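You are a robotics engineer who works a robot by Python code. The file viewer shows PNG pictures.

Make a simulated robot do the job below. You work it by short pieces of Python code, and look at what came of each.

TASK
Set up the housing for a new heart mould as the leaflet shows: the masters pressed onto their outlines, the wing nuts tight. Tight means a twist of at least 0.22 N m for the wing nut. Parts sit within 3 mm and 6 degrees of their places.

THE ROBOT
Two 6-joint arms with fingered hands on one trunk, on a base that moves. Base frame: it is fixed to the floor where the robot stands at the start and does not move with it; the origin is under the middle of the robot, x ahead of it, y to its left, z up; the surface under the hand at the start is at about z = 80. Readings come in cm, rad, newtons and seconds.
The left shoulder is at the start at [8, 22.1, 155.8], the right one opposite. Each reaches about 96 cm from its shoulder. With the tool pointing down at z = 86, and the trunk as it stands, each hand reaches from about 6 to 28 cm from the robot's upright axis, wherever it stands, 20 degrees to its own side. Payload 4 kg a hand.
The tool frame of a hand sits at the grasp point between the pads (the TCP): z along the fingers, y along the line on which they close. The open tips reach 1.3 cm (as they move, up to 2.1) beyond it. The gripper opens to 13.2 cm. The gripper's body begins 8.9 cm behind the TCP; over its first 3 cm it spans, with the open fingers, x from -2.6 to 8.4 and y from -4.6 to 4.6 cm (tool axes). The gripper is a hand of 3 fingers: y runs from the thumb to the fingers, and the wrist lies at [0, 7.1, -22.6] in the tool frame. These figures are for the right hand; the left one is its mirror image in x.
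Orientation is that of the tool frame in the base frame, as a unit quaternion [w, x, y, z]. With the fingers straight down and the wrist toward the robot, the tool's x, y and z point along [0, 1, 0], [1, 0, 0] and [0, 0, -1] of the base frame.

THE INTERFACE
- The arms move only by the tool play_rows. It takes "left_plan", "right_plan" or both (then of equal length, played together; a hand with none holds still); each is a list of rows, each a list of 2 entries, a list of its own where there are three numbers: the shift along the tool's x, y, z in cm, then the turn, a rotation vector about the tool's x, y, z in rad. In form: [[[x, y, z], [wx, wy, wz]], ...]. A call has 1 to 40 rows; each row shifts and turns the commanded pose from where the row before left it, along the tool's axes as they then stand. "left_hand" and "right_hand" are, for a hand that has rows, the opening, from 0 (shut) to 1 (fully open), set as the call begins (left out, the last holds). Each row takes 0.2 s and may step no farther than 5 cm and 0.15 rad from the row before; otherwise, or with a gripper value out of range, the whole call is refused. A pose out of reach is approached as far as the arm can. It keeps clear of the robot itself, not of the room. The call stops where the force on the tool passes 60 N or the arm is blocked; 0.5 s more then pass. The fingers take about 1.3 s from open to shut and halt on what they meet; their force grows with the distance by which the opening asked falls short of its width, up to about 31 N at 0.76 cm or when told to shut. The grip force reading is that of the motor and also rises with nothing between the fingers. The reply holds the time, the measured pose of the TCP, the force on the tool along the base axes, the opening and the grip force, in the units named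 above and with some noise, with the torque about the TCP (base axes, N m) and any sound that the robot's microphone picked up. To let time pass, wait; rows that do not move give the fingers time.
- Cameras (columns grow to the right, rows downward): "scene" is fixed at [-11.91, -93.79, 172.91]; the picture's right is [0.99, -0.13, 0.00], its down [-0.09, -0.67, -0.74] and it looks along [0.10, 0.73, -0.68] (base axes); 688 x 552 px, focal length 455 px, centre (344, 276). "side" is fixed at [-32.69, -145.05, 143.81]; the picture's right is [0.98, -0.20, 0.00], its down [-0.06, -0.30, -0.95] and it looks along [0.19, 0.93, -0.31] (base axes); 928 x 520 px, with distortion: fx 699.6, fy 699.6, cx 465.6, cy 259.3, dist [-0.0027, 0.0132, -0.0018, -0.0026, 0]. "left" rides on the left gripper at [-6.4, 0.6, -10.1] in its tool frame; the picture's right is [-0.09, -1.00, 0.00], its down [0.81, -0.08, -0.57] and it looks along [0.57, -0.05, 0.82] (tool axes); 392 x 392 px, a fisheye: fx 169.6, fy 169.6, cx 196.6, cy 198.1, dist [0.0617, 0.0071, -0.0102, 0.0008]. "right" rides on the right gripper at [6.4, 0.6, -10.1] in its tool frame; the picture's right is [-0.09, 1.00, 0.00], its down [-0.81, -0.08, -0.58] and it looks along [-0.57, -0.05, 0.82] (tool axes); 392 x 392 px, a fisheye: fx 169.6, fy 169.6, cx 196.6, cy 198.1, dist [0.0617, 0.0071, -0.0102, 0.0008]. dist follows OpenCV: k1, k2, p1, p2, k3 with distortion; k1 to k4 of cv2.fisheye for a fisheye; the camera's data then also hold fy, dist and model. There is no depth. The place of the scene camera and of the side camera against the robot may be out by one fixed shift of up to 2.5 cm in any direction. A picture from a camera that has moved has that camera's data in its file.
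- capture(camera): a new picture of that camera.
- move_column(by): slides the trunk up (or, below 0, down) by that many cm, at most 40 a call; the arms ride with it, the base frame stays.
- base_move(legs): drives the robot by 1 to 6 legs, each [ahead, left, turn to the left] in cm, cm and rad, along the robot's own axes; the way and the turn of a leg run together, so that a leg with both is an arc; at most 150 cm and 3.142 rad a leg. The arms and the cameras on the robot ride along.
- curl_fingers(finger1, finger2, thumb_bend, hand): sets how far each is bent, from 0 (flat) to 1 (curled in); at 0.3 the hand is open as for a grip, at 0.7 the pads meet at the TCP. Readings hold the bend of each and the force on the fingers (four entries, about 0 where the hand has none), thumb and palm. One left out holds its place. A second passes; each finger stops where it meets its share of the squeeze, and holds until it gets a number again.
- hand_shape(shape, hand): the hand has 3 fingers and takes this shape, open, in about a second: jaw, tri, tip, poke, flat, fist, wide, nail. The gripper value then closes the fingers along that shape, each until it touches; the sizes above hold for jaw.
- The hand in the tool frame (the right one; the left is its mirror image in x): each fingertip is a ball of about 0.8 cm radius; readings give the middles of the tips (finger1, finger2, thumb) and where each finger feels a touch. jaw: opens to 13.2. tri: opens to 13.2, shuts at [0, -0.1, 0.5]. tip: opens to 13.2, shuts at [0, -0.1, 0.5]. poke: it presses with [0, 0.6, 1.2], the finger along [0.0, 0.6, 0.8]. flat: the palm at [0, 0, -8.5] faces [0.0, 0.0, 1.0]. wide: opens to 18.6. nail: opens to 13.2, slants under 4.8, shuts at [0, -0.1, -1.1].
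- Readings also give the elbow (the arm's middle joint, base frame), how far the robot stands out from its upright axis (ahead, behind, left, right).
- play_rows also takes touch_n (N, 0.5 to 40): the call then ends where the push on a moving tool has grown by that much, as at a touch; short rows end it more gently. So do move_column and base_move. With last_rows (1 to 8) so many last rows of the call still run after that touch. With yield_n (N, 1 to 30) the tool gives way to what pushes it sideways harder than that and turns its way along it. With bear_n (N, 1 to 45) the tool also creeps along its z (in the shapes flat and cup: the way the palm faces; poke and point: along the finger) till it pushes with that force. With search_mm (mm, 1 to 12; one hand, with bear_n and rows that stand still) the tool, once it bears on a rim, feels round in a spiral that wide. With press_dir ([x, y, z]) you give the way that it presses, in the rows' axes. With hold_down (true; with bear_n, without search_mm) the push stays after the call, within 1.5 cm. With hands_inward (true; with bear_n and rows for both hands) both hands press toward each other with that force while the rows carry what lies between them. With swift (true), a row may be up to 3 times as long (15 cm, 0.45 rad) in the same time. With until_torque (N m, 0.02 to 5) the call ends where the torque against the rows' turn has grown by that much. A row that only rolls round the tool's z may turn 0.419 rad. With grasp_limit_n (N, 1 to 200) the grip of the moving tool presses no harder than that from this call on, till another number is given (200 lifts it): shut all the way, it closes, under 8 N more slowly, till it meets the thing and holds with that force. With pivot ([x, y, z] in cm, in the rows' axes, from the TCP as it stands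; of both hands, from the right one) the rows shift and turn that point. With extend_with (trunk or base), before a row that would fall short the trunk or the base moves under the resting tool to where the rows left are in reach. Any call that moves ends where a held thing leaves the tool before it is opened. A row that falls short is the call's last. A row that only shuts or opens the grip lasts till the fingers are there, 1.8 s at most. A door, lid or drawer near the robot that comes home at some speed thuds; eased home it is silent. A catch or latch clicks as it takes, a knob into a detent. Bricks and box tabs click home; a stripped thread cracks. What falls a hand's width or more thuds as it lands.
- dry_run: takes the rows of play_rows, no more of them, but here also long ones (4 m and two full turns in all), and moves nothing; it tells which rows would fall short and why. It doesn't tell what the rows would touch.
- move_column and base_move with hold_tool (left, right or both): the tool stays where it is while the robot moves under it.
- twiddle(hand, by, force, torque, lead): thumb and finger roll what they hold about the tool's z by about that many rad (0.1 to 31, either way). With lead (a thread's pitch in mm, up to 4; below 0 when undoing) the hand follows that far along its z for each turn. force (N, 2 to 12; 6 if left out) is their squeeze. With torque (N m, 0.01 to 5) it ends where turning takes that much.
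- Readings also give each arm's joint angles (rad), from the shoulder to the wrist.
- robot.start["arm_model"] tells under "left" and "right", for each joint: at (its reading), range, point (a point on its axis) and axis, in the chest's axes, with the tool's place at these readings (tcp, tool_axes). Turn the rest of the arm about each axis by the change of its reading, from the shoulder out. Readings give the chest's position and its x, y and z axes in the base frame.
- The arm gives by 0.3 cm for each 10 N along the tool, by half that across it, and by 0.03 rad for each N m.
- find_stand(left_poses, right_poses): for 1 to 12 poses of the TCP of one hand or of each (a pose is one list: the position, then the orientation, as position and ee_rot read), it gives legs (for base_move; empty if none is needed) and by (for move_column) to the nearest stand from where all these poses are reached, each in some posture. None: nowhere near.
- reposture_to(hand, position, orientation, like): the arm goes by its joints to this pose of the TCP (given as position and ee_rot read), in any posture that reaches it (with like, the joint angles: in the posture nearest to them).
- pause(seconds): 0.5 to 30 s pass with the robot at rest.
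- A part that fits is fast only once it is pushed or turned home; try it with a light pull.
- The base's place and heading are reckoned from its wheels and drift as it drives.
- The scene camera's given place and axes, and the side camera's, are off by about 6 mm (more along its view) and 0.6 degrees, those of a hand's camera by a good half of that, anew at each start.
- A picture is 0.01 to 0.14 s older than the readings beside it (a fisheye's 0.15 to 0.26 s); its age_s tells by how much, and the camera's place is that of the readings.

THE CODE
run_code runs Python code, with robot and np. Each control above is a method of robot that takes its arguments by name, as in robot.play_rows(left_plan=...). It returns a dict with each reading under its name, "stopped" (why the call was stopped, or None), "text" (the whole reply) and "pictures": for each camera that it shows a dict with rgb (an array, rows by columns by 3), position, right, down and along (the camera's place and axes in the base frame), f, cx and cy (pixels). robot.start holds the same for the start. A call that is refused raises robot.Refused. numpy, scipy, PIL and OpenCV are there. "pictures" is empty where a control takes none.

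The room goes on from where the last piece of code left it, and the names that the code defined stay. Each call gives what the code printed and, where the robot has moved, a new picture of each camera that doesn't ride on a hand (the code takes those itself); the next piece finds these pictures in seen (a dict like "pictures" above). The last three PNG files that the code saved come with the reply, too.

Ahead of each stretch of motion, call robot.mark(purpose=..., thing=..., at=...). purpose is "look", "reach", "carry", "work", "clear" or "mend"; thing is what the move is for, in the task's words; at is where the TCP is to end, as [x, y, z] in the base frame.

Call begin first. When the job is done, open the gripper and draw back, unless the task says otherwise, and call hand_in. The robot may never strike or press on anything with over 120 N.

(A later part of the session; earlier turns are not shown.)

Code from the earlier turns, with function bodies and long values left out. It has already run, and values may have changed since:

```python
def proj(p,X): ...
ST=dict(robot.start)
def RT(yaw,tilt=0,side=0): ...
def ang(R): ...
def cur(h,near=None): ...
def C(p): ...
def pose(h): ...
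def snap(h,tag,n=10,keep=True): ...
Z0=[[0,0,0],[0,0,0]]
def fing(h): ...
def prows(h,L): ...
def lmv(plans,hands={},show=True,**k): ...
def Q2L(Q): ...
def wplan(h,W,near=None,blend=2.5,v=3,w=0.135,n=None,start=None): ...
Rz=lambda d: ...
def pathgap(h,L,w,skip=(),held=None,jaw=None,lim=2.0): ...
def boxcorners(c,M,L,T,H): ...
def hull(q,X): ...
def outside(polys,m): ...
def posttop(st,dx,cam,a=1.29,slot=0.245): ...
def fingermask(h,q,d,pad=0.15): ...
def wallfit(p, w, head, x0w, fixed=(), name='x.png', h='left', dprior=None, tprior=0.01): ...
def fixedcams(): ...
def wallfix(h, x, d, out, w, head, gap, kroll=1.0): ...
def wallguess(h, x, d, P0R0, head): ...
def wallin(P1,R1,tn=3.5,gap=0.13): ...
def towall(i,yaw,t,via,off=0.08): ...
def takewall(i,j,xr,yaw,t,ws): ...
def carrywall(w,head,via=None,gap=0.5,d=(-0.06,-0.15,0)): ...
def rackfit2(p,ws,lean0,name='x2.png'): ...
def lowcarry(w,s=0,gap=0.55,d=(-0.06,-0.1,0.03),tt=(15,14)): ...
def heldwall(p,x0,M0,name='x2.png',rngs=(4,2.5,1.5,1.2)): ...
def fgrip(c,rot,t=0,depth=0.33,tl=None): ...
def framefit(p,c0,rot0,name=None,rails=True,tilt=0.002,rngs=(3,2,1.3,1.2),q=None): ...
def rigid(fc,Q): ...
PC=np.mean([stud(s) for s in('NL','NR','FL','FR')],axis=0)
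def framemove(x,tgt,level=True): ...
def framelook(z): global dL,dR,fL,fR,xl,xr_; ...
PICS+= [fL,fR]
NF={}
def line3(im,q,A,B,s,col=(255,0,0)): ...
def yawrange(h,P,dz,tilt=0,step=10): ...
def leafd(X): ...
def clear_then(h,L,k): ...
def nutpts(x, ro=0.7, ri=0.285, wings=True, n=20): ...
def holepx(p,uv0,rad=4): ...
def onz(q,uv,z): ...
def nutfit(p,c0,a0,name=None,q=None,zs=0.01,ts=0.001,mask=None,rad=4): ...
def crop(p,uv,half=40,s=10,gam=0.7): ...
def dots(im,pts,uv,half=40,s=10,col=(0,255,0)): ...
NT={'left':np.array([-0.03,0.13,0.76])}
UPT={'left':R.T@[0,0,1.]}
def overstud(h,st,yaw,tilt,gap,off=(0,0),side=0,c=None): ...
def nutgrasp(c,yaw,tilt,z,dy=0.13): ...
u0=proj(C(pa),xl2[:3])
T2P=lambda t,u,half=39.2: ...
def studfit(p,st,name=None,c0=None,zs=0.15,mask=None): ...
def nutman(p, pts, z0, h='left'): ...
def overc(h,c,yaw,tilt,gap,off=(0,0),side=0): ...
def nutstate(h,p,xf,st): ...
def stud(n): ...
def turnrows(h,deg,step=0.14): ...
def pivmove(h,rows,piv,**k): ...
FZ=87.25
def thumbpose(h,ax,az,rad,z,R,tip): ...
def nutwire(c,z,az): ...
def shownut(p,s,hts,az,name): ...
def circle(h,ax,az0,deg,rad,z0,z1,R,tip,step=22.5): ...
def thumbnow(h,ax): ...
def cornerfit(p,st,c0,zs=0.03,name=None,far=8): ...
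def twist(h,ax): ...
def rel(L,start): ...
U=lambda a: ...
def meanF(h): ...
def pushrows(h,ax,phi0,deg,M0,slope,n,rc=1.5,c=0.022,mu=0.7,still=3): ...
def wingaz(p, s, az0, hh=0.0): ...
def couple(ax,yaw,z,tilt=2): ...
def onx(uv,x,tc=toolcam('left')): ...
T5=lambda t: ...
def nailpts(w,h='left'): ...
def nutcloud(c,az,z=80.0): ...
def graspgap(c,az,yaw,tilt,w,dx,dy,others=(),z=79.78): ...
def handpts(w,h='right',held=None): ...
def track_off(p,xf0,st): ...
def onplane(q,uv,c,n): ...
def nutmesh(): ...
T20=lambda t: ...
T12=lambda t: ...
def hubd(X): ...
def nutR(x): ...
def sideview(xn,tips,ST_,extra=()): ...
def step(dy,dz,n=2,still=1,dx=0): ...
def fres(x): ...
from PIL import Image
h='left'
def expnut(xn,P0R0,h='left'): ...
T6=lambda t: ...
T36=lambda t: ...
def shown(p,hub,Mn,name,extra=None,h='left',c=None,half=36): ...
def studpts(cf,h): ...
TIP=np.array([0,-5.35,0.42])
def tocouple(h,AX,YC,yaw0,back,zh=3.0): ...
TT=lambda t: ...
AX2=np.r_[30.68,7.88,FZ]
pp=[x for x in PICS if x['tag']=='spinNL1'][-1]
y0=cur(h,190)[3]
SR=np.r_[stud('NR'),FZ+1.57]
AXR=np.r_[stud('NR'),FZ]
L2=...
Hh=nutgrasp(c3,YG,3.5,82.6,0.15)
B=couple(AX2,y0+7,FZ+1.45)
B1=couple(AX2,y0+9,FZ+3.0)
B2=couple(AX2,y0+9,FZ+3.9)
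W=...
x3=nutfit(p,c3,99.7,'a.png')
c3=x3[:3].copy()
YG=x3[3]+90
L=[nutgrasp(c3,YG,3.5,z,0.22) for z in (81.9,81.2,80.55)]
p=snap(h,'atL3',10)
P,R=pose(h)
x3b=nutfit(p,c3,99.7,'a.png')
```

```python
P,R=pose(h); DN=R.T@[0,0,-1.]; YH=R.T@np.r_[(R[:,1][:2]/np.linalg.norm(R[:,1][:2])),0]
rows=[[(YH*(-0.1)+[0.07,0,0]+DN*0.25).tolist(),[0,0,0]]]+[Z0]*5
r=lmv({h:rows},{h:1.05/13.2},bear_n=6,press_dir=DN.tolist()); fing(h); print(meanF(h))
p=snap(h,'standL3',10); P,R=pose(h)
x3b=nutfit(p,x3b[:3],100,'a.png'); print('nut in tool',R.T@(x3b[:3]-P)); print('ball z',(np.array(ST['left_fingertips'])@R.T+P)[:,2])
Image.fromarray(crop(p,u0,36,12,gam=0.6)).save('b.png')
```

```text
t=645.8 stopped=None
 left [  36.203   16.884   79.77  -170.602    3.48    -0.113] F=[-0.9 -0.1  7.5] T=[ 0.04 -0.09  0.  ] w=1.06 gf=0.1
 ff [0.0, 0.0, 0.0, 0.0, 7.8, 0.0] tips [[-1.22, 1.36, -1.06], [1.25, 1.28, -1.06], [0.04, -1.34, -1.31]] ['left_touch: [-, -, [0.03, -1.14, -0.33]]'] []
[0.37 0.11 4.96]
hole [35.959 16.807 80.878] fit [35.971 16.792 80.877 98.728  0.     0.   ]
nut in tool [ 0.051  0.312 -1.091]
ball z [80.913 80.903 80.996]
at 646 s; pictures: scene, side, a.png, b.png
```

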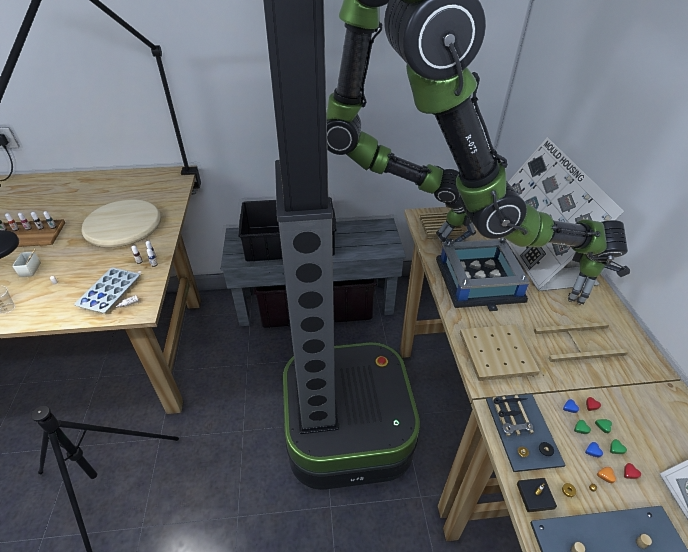

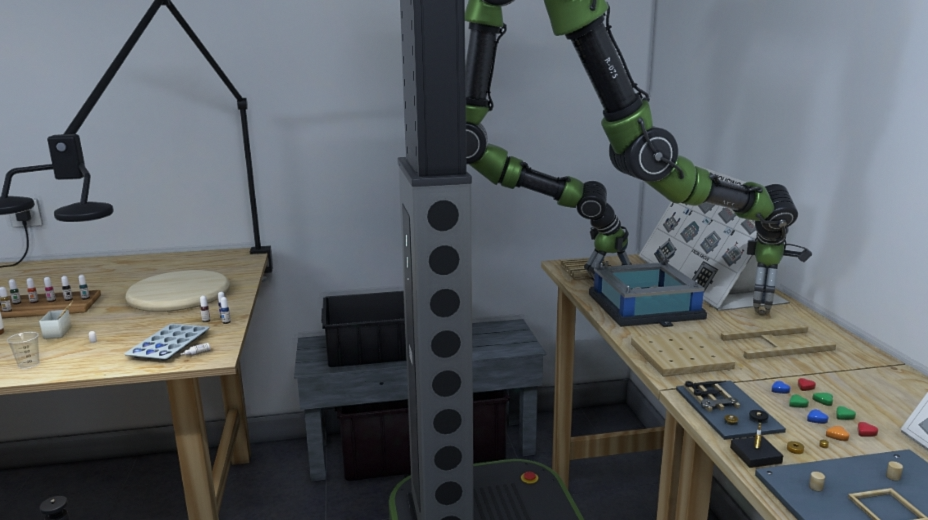

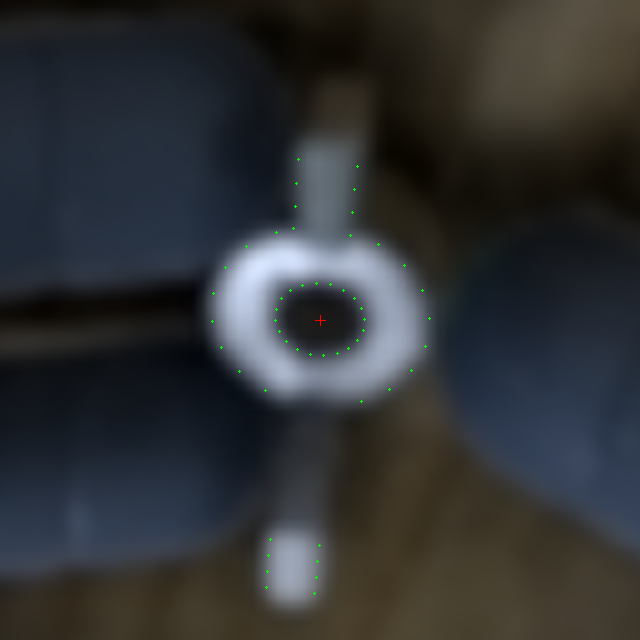

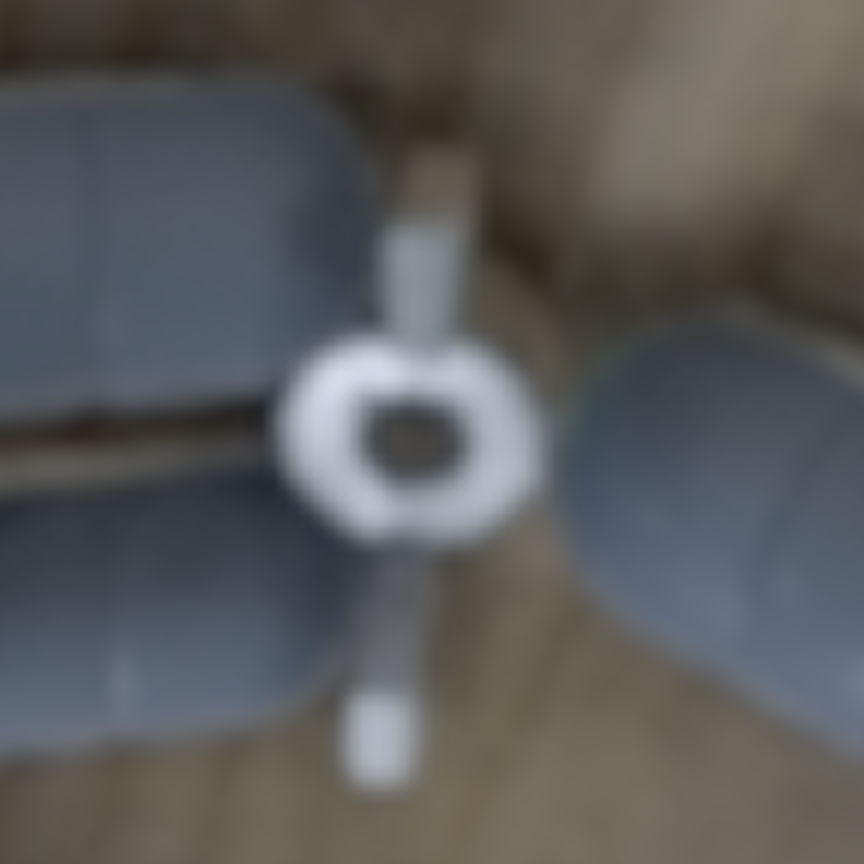

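```python
P,R=pose(h); DN=R.T@[0,0,-1.]
r=pivmove(h,[[[0,0,0],[np.radians(3.0),0,0]],Z0,Z0],[0,-1.14,-0.33],bear_n=7,press_dir=DN.tolist())
P,R=pose(h); print('ball z',(np.array(ST['left_fingertips'])@R.T+P)[:,2])
DN=R.T@[0,0,-1.]
r=lmv({h:[Z0]*3},{h:0},bear_n=7,press_dir=DN.tolist(),grasp_limit_n=7); fing(h)
P,R=pose(h); print('ball z',(np.array(ST['left_fingertips'])@R.T+P)[:,2])
p=snap(h,'gripL3',10)
Image.fromarray(crop(p,u0,36,12,gam=0.6)).save('b.png')
```

```text
t=646.6 stopped=None
 left [  36.102   16.819   79.808 -170.744    0.785    0.027] F=[-2.4 -1.3  8. ] T=[ 0.04 -0.09  0.  ] w=0.98 gf=0.0
 ff [0.0, 0.0, 0.1, 0.0, 7.8, 0.0] tips [[-1.22, 1.36, -1.06], [1.25, 1.28, -1.06], [-0.07, -1.42, -1.23]] ['left_touch: [-, -, [0.08, -1.18, -0.2]]'] []
ball z [80.886 80.886 81.018]
t=647.8 stopped=None
 left [  36.161   16.885   79.723 -170.762    0.842    0.023] F=[0.8 1.1 4.8] T=[-0.01 -0.02  0.  ] w=0.67 gf=6.9
 ff [2.7, 3.0, 0.0, 0.0, 9.2, 0.0] tips [[-1.14, 1.02, -1.11], [1.17, 1.08, -1.17], [0.01, -1.15, -1.33]] ['left_touch: [[-1.1, 0.47, -1.11], [0.95, 0.54, -1.06], [0.03, -0.57, -0.83]]'] []
ball z [80.848 80.91  81.036]
at 648 s; pictures: scene, side, b.png
```

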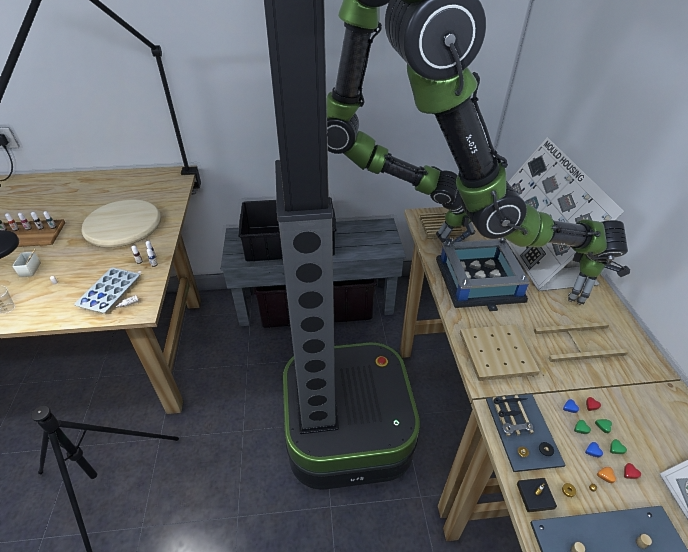

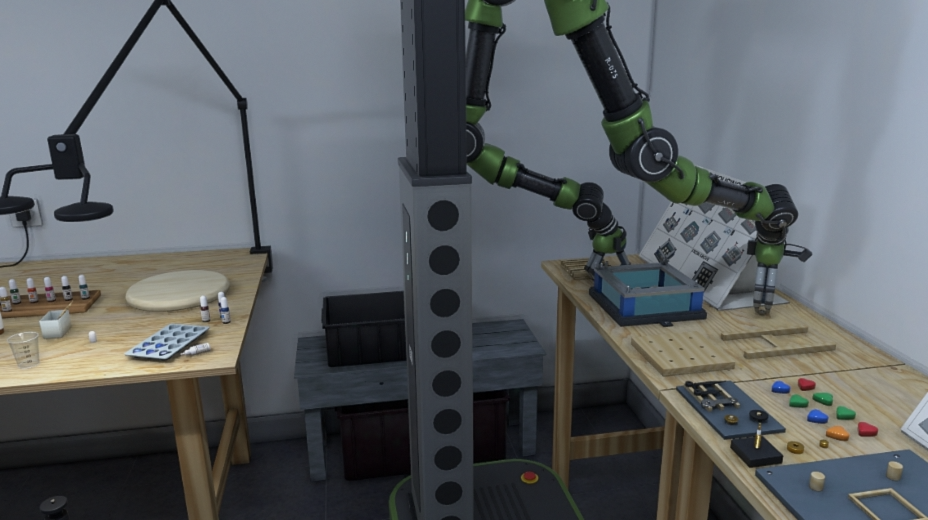

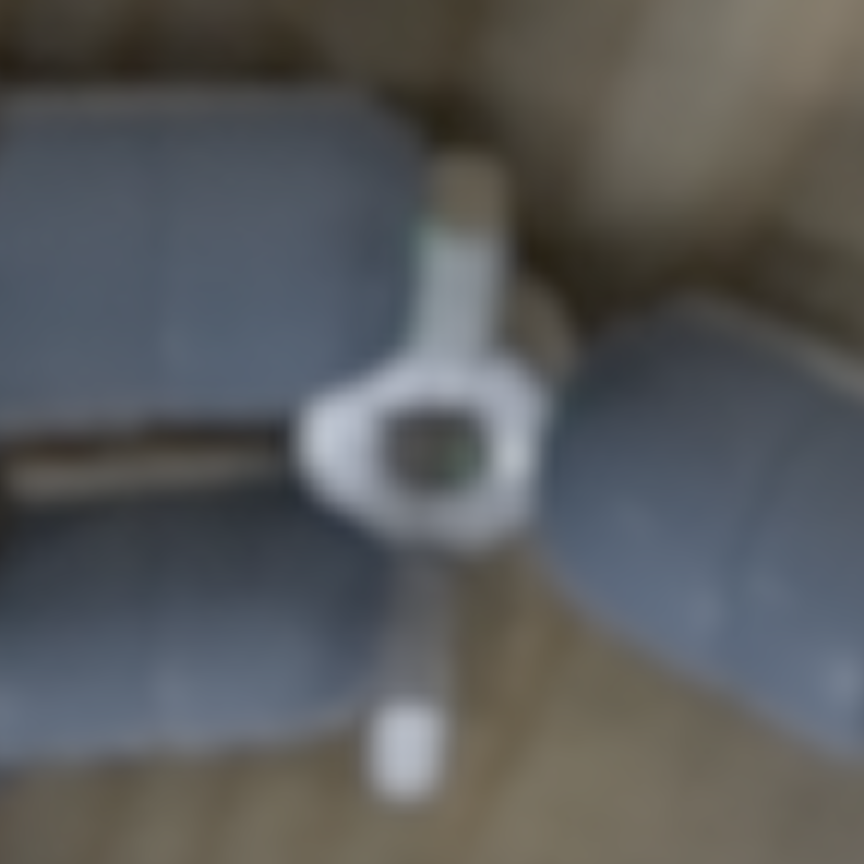

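```python
pts=np.array([T36((433,447)),T36((462,295)),T36((407,750))])
hub,upv,Mn=nutman(p,pts,-1.15)
NT['left']=hub.copy(); UPT['left']=upv.copy()
SR=np.r_[30.24,-8.66,FZ+1.57]; AXR=np.r_[SR[:2],FZ]
P,R=pose(h); c=cur(h,190); Hh=overc(h,SR,190,1.0,0.55); print(Hh[0])
L0=[(P+[0,0,0.6],R),(P+[0,0,1.8],R)]
W=[np.r_[P[0]-0.4,P[1]-1.2,90.6,190,1,0],np.r_[Hh[0][0]+0.4,Hh[0][1]+1.8,90.9,190,1,0],np.r_[Hh[0],190,1,0]]
L=L0+Q2L(wplan(h,W,start=np.r_[L0[-1][0],c[3:]],blend=3,v=4.2))
for l in L: print(l[0].round(2))
print(pathgap(h,L[2:-1],0.7)); print(robot.dry_run(left_plan=prows(h,L))['text'][:100])
```

```text
hub [ 0.002  0.208 -1.186] rot deg [-1.247  1.11   1.677] res [-0.   0.  -0.   0.3  0.  -0.4 -0.4  0.6]
[30.455 -8.603 89.06 ]
[36.16 16.89 80.32]
[36.16 16.89 81.52]
[36.08 16.63 83.42]
[35.93 16.18 86.83]
[35.55 14.67 90.15]
[34.74 11.01 90.66]
[33.93  7.28 90.71]
[33.11  3.54 90.76]
[32.3  -0.2  90.81]
[31.48 -3.94 90.86]
[30.76 -7.23 90.35]
[30.46 -8.6  89.06]
{'rodNR': 1.4}
every row is in reach
left fingertips at the last pose, as now bent (base frame): [[29.3, -7.7, 89.8
at 648 s; pictures: scene, side
```

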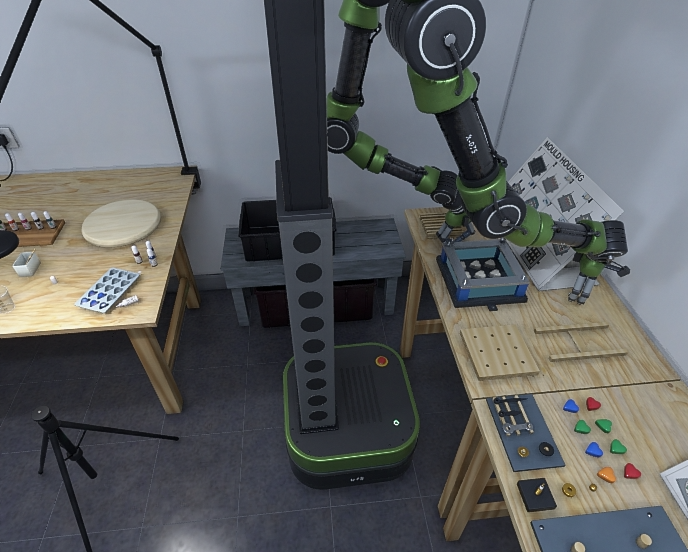

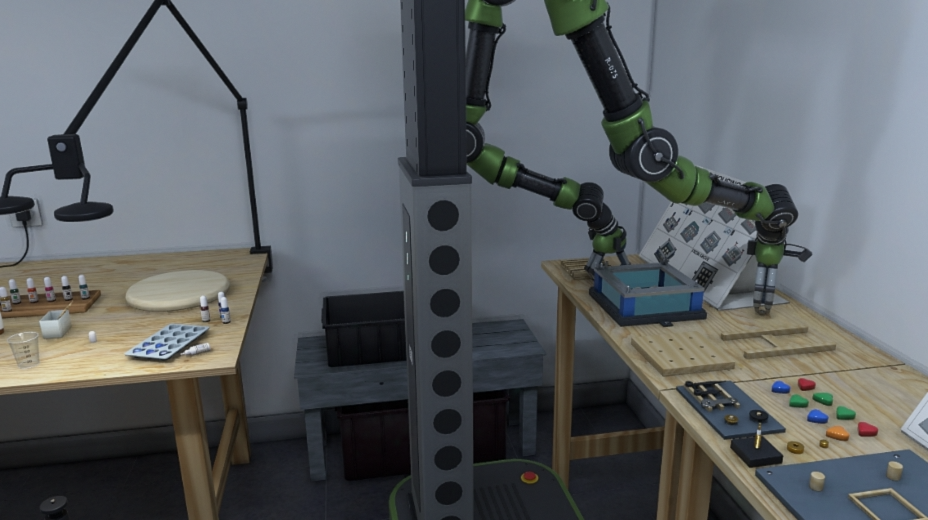

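```python
Hh=overc(h,SR,190,1.0,0.8)
W=[np.r_[P[0]-0.4,P[1]-1.2,90.7,190,1,0],np.r_[Hh[0][0]+0.4,Hh[0][1]+1.8,91.0,190,1,0],np.r_[Hh[0],190,1,0]]
L=L0+Q2L(wplan(h,W,start=np.r_[L0[-1][0],c[3:]],blend=3,v=4.2))
robot.mark(purpose='carry',thing='wing nut',at=(Hh[0]+[0,0,-1.85]).round(2).tolist())
r=lmv({h:prows(h,L)+[Z0]},grasp_limit_n=4.5); fing(h)
p=snap(h,'hovNR',8)
Image.fromarray(crop(p,u0,36,12,gam=0.6)).save('b.png')
cf=cornerfit(p,'NR',AXR,name='c.png',zs=0.005); print('corner',cf)
```

```text
t=650.9 stopped=None
 left [  30.42    -8.678   89.185 -170.135    1.03     0.   ] F=[-0.2 -0.1 -0.1] T=[-0.01  0.01  0.03] w=0.58 gf=4.7
 ff [1.5, 1.8, 0.0, 0.0, 3.0, 0.0] tips [[-1.14, 1.02, -1.11], [1.17, 1.08, -1.17], [-0.01, -1.25, -1.21]] ['left_touch: [[-1.05, 0.42, -1.15], [1.03, 0.55, -1.16], [0.13, -0.48, -1.04]]'] []
fit [30.313 -8.488 87.251] n [47] med px 0.26 in 0.94
corner [30.313 -8.488 87.251]
at 651 s; pictures: scene, side, b.png, c.png
```

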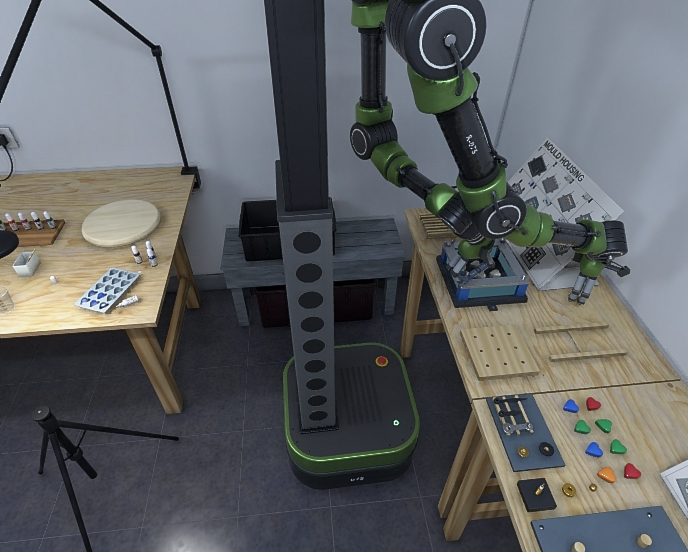

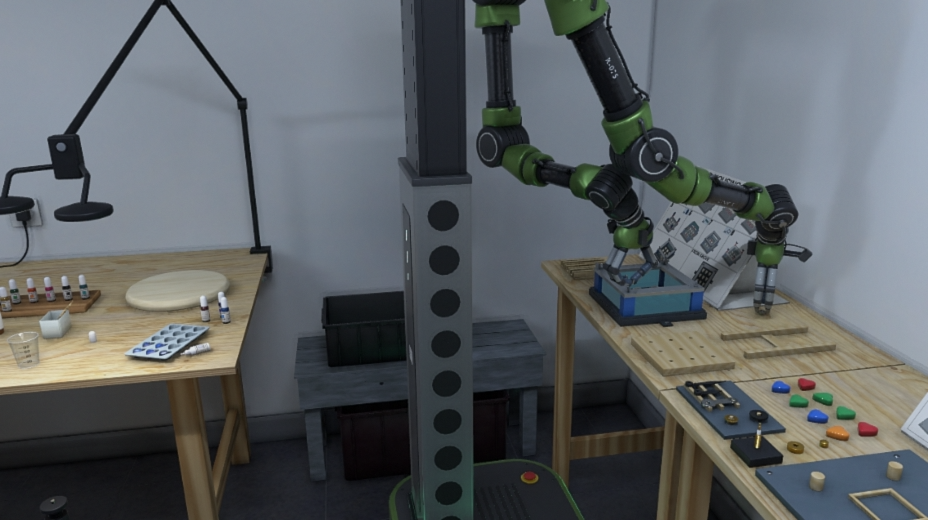

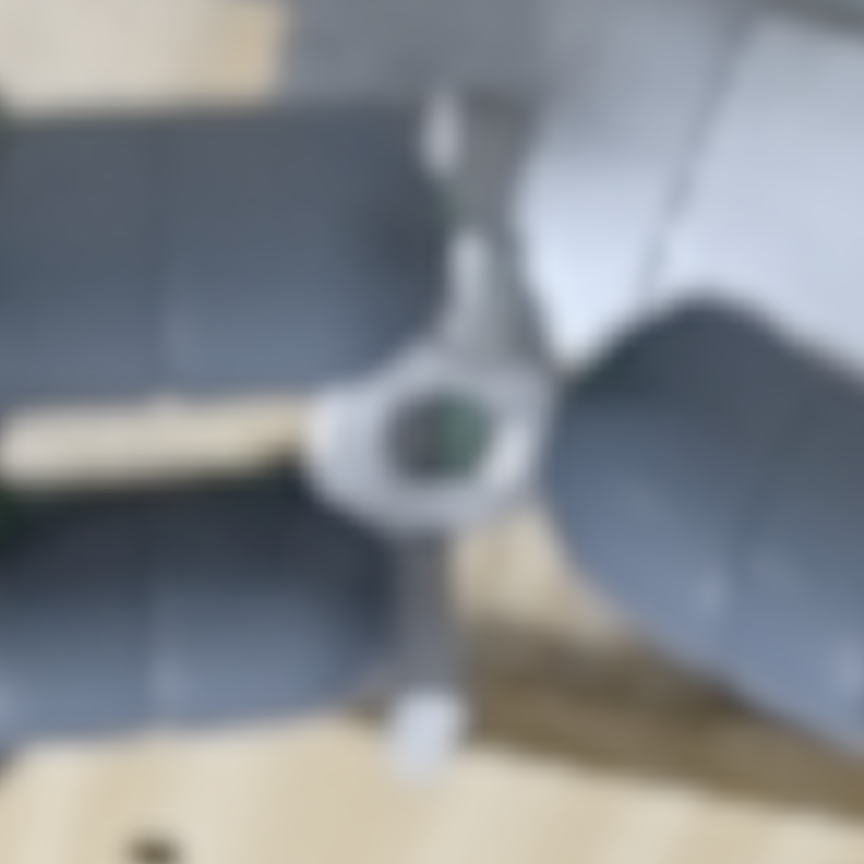

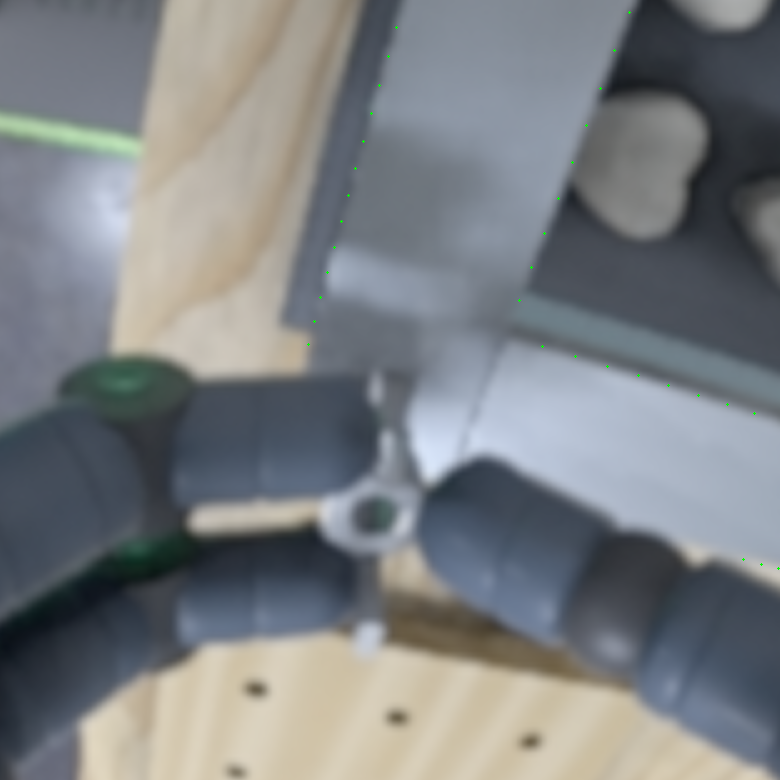

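```python
pts=np.array([T36((438,435)),T36((482,290)),T36((428,733))])
hub,upv,Mn=nutman(p,pts,-1.07)
P,R=pose(h)
xf=framefit(p,np.r_[PC[:2],FZ],-1.4,None,rails=False,tilt=0.0005); sx,sy=np.sign(stud('NR')-PC); sf=np.r_[xf[:2]+Rz(xf[5])[:2,:2]@[sx*8.2,sy*8.2],xf[2]]; print('by frame',sf,'by corner',cf)
cf2=cornerfit(p,'NR',cf,zs=0.2); print(cf2)
shown(p,hub,Mn,'b.png',studpts(cf,h),c=u0+[0,-6])
Image.fromarray(crop(p,u0+[3,-20],18,24,gam=0.8)).save('a.png')
print('nut bottom',P+R@(hub-0.88*upv),'up',R@upv)
```

```text
hub [ 0.003  0.185 -1.074] rot deg [-6.806  0.129  1.318] res [ 0.   0.  -0.   0.   0.  -0.1 -0.   0.1]
fit [38.684 -0.74  87.353  0.     0.    -1.013] n [73] med px 0.31 in 0.9
by frame [30.341 -8.794 87.353] by corner [30.313 -8.488 87.251]
fit [30.297 -8.447 87.351] n [46] med px 0.25 in 0.91
[30.297 -8.447 87.351]
nut bottom [30.14  -8.731 89.39 ] up [0.134 0.024 0.991]
at 651 s; pictures: b.png, a.png
```

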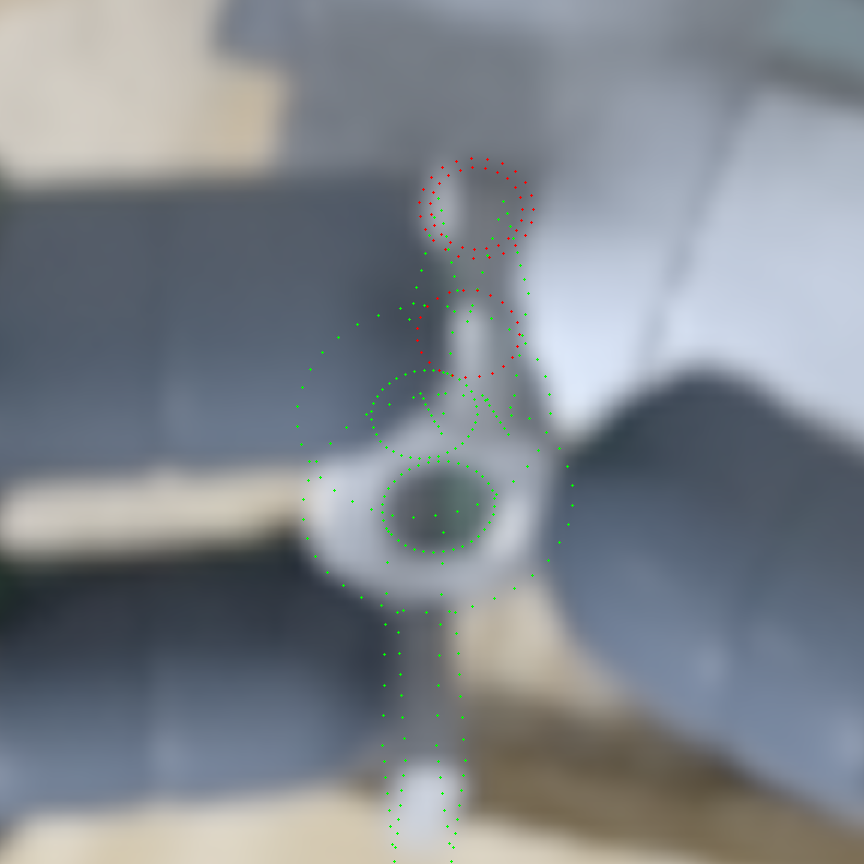

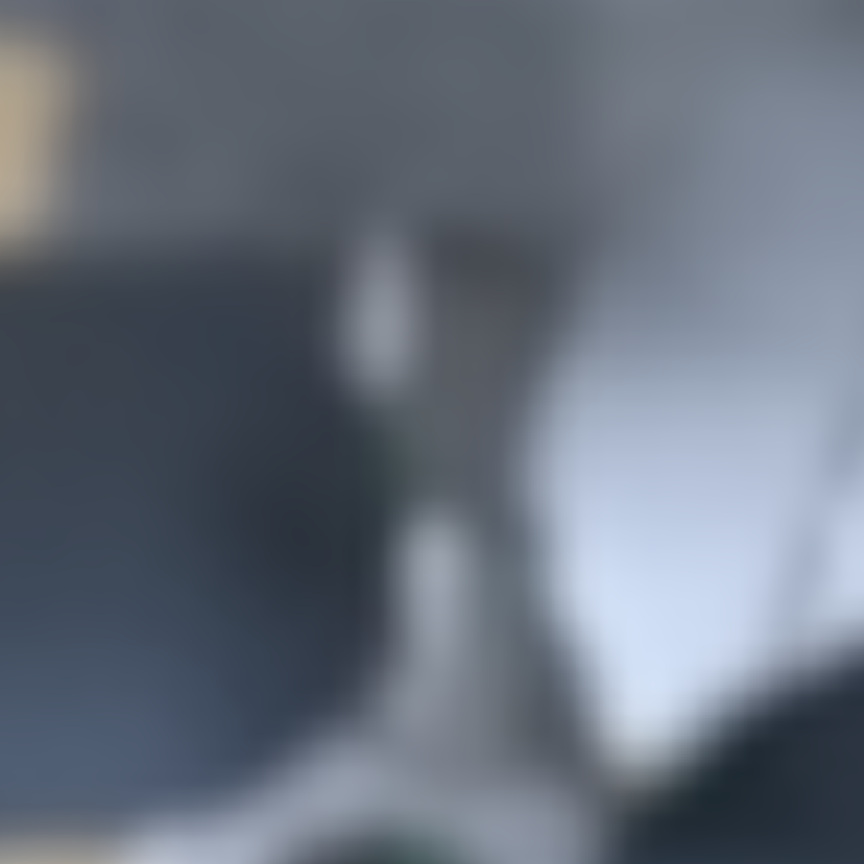

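```python
rl=np.radians(-8.0); upv2=np.array([0,np.sin(rl),-np.cos(rl)]); NT['left']=hub+[0,-0.005,0.03]; UPT['left']=upv2
SR=np.r_[30.31,-8.54,FZ+1.57]; AXR=np.r_[SR[:2],FZ]
P,R=pose(h); A=overc(h,SR,190,-8,0.5); mid=((P+A[0])/2,RT(190,-3.5))
L=[mid,A]+[overc(h,SR,190,-8,g) for g in (0.35,0.15,-0.05,-0.3,-0.55)]
print(A[0]-P)
# the press direction is given in the rows' axes: halfway between start and end tilt is close enough for the short creep
ax=(RT(190,-6).T@[0,0,-1.]).tolist()
r=lmv({h:prows(h,L)+[Z0]*2},bear_n=2.5,press_dir=ax); fing(h)
p=snap(h,'onNR',8); P,R=pose(h)
cf=cornerfit(p,'NR',AXR,name='c.png',zs=0.005); print('corner',cf,'nut bottom above frame',(P+R@(NT[h]-0.88*upv2))-cf)
Image.fromarray(crop(p,u0,36,12,gam=0.6)).save('b.png')
```

```text
[0.207 0.197 0.006]
t=653.1 stopped=None
 left [  30.463   -8.543   87.617 -169.659   -7.943    0.046] F=[-0.3  1.6  0.7] T=[-0.01  0.   -0.01] w=0.58 gf=4.4
 ff [1.7, 2.2, 0.0, 0.0, 3.0, 0.0] tips [[-1.14, 1.02, -1.11], [1.22, 1.06, -1.22], [-0.01, -1.25, -1.21]] ['left_touch: [[-0.99, 0.32, -0.96], [1.14, 0.29, -1.01], [-0.03, -0.45, -0.99]]'] []
fit [30.114 -8.6   87.251] n [41] med px 0.42 in 0.66
corner [30.114 -8.6   87.251] nut bottom above frame [ 0.033 -0.004  0.495]
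at 653 s; pictures: scene, side, c.png, b.png
```

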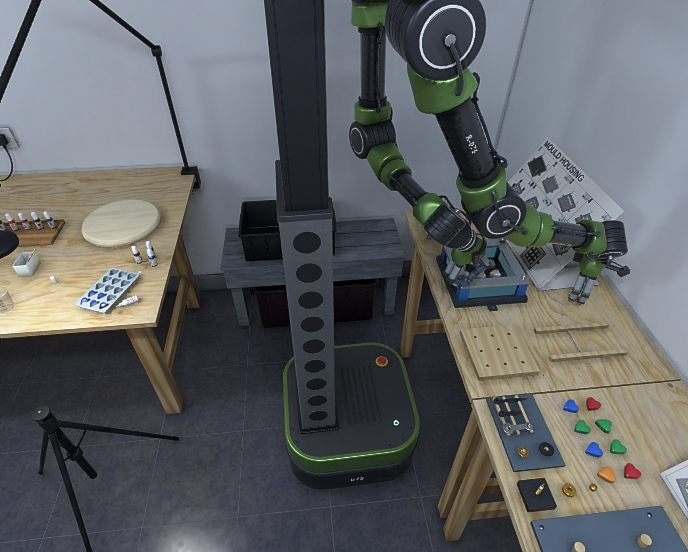

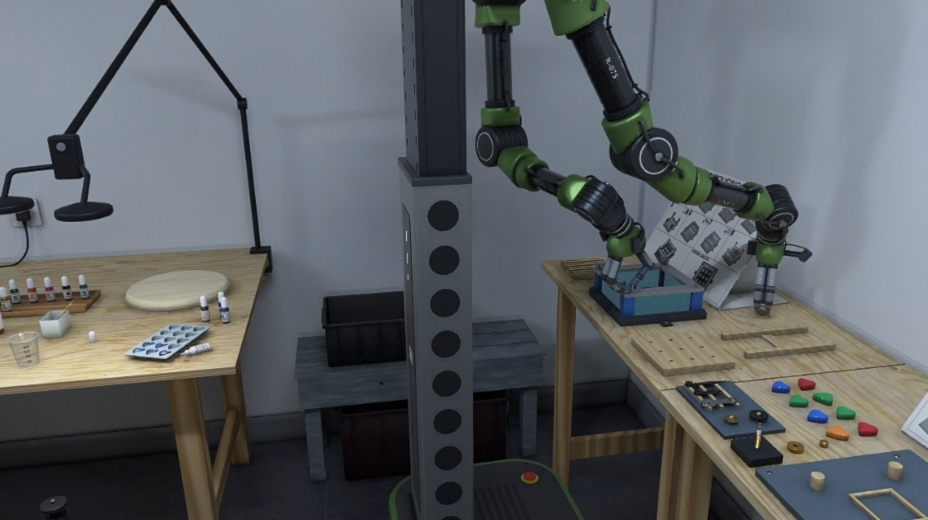

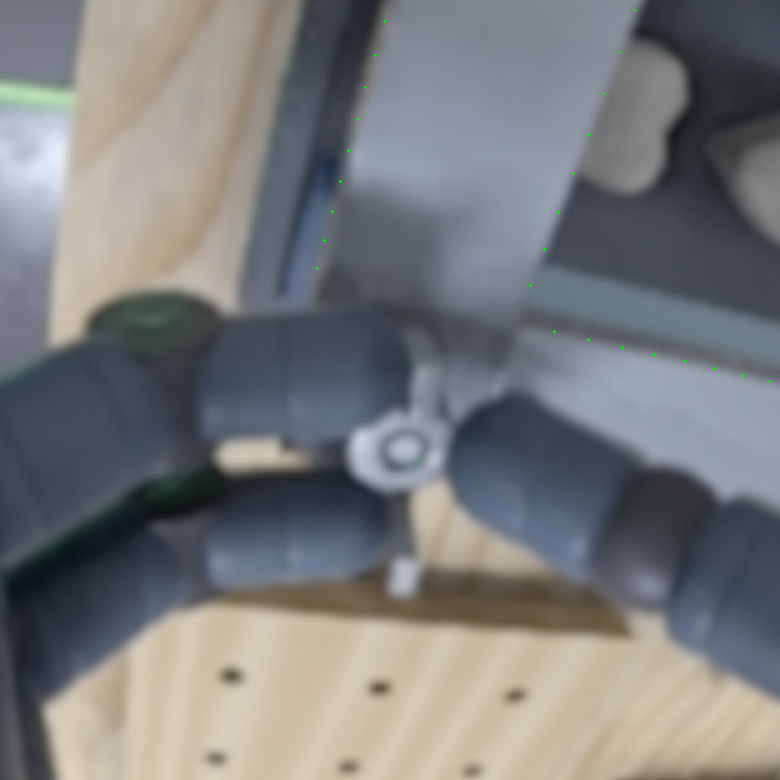

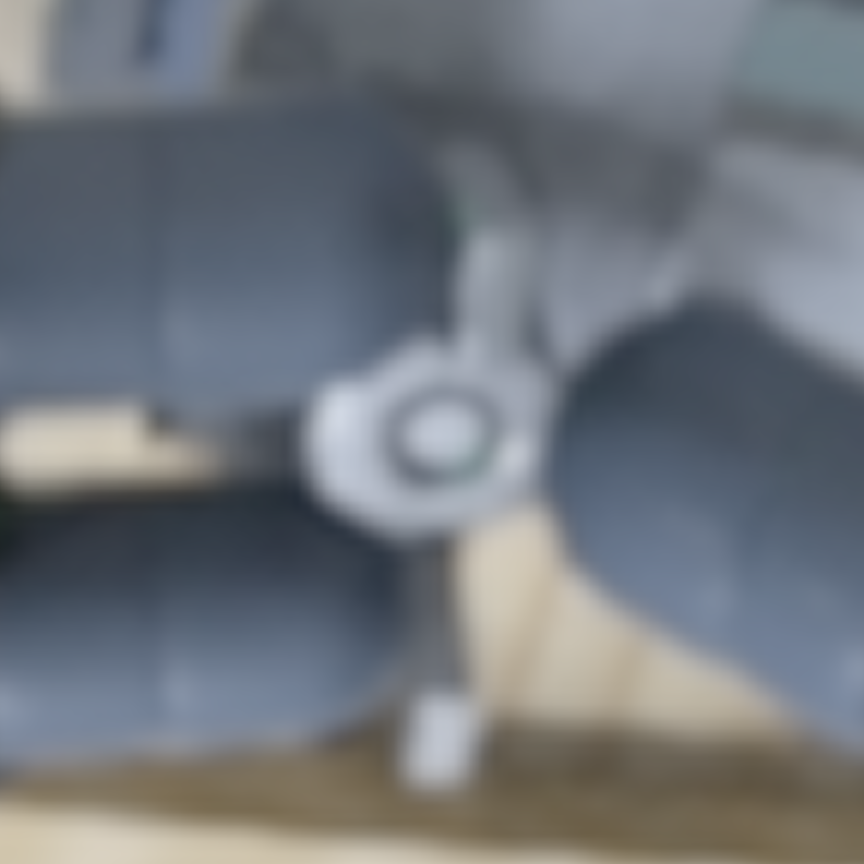

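```python
P,R=pose(h); YST=cur(h,190)[3]; print('start yaw',YST,'axis',P+R@[0,0.18,-1.05])
robot.mark(purpose='work',thing='wing nut',at=P.round(2).tolist())
rows,ax=turnrows(h,42)
r=pivmove(h,rows+[Z0],[-0.02,0.18,-1.05],bear_n=2.5,press_dir=ax,until_torque=0.15)
p=snap(h,'startNR',10); P,R=pose(h)
cf=cornerfit(p,'NR',np.r_[30.2,-8.58,FZ],name='c.png',zs=0.005); print('corner',cf,'nut bottom above frame',(P+R@(NT[h]-0.88*upv2))-cf)
Image.fromarray(crop(p,u0,36,12,gam=0.6)).save('b.png')
```

```text
start yaw 190.34143635586682 axis [30.145 -8.6   88.632]
t=654.8 stopped=None
 left [ 30.528  -8.84   87.601 148.418  -8.091   0.107] F=[-2.3  1.7  3.5] T=[ 0.01 -0.05  0.06] w=0.58 gf=4.4
 ff [4.3, 1.6, 0.0, 0.0, 3.2, 0.1] tips [[-1.2, 1.08, -1.07], [1.22, 1.06, -1.22], [-0.01, -1.23, -1.26]] ['left_touch: [[-1.26, 0.48, -0.99], [0.74, 0.38, -1.02], [-0.08, -0.44, -1.0]]'] []
fit [30.301 -8.804 87.25 ] n [53] med px 0.2 in 0.89
corner [30.301 -8.804 87.25 ] nut bottom above frame [-0.049  0.131  0.48 ]
at 655 s; pictures: scene, side, c.png, b.png
```

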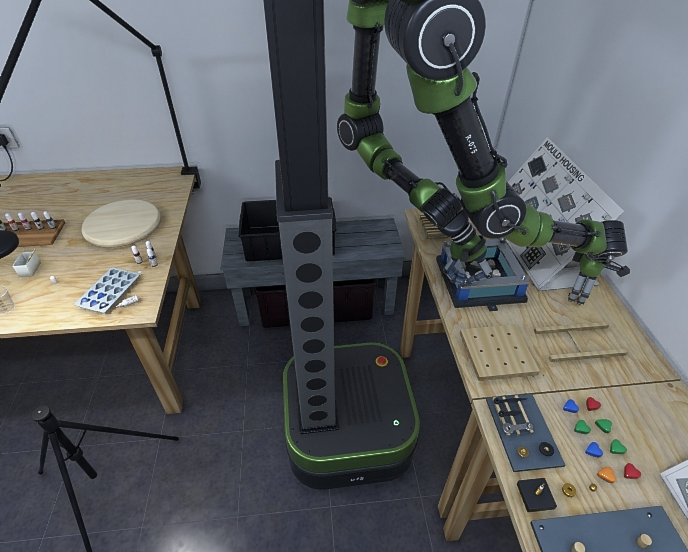

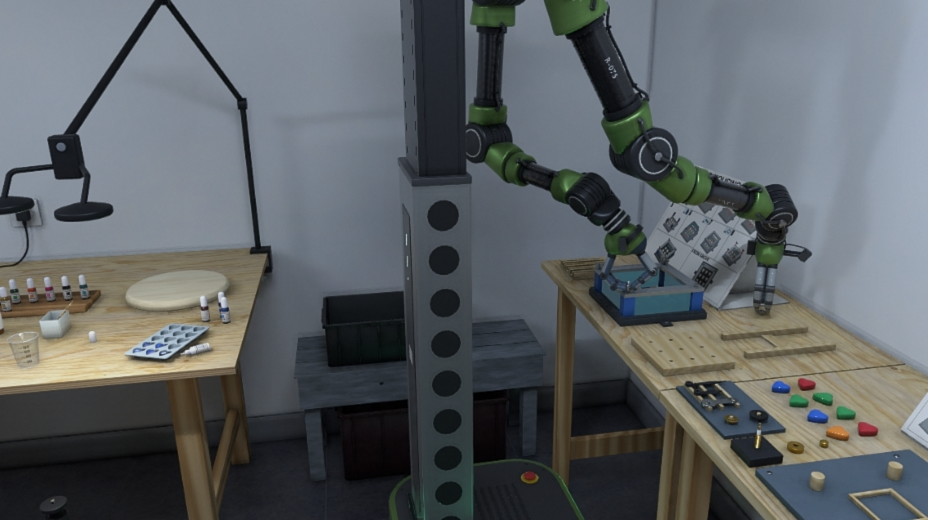

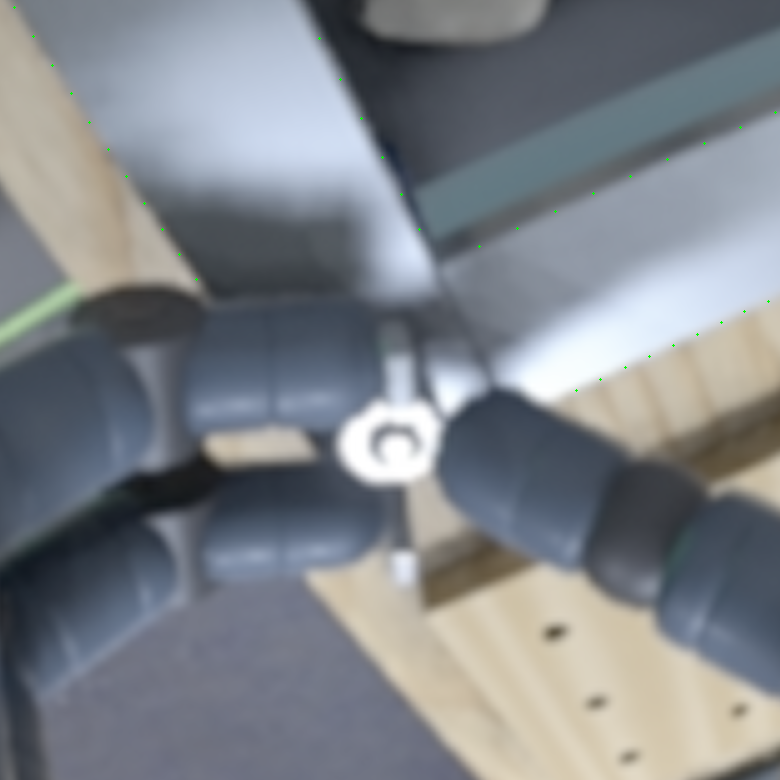

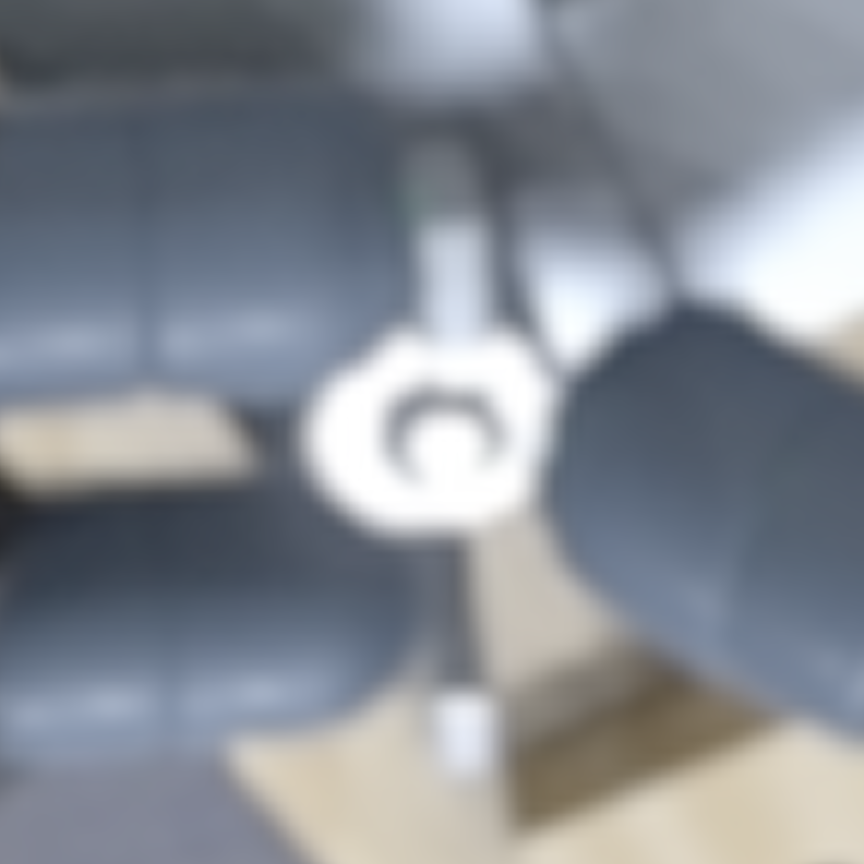

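```python
def letgo(h,yaw,z,pv=np.array([0.0,0.2,-1.15]),tilt=-3):
    P,R=pose(h); c_=P+R@pv; t0=cur(h,yaw)[4]
    L=[(np.r_[c_[:2],c_[2]+(z-c_[2])*k]-RT(yaw,t0+(tilt-t0)*k)@pv,RT(yaw,t0+(tilt-t0)*k)) for k in(0.45,1)]
    return [Z0]+prows(h,L)
def tospin(h,CC,y0,YS,A0,n=6):
    P,R=pose(h); RS=RT(YS,-3); E=thumbpose(h,CC,A0,2.1,FZ+1.6,RS,TIP); T0=P+R@[0,-5.35,0]; Te=E[0]+E[1]@TIP; L=[]
    for i in range(n):
        k=(i+1)/n; Rk=RT(y0+(YS-y0)*k,-3); Tk=T0+(Te-T0)*k**1.3; Tk[2]=FZ+1.75-0.15*k; L.append((Tk-Rk@TIP,Rk))
    return L
AXR=np.r_[30.2,-8.62,FZ]; YS=190; RS=RT(YS,-3); CC=AXR+0.08*np.r_[np.cos(np.radians(YS)),np.sin(np.radians(YS)),0]
y0=cur(h,150)[3]
r=lmv({h:letgo(h,y0,FZ+2.4)},{h:1.7/13.2}); fing(h)
A0=330
L=tospin(h,CC,y0,YS,A0)+circle(h,CC,A0,742.5,1.9,FZ+1.55,FZ+1.44,RS,TIP)
for l in L[:7]: print(l[0],l[0]+l[1]@TIP)
print(len(L),robot.dry_run(left_plan=prows(h,L))['text'][:200])
p=snap(h,'relNR',6); Image.fromarray(crop(p,proj(C(p),AXR+[0,0,1.2]),36,12,gam=0.7)).save('a.png')
```

```text
t=656.5 stopped=None
 left [ 30.4    -8.777  88.384 148.435  -2.843  -0.143] F=[ 0.  -0.8  0.7] T=[-0.01  0.02  0.  ] w=1.69 gf=0.1
 ff [0.0, 0.0, 0.0, 0.0, 0.0, 0.0] tips [[-1.22, 1.6, -1.01], [1.17, 1.63, -1.11], [0.02, -1.79, -1.18]] [] []
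[29.783 -9.153 89.114] [ 34.659 -11.39   88.975]
[29.12  -9.488 89.089] [ 34.23  -11.121  88.95 ]
[28.459 -9.802 89.064] [ 33.729 -10.806  88.925]
[ 27.822 -10.097  89.039] [ 33.174 -10.458  88.9  ]
[ 27.219 -10.37   89.014] [ 32.576 -10.083  88.875]
[ 26.657 -10.615  88.989] [31.94  -9.684 88.85 ]
[ 26.01  -11.093  88.936] [ 31.293 -10.161  88.797]
39 every row is in reach
left fingertips at the last pose, as now bent (base frame): [[24.3, -10.1, 89.8], [24.7, -12.5, 89.9], [27.8, -10.7, 90.2]]
at 657 s; pictures: scene, side, a.png
```

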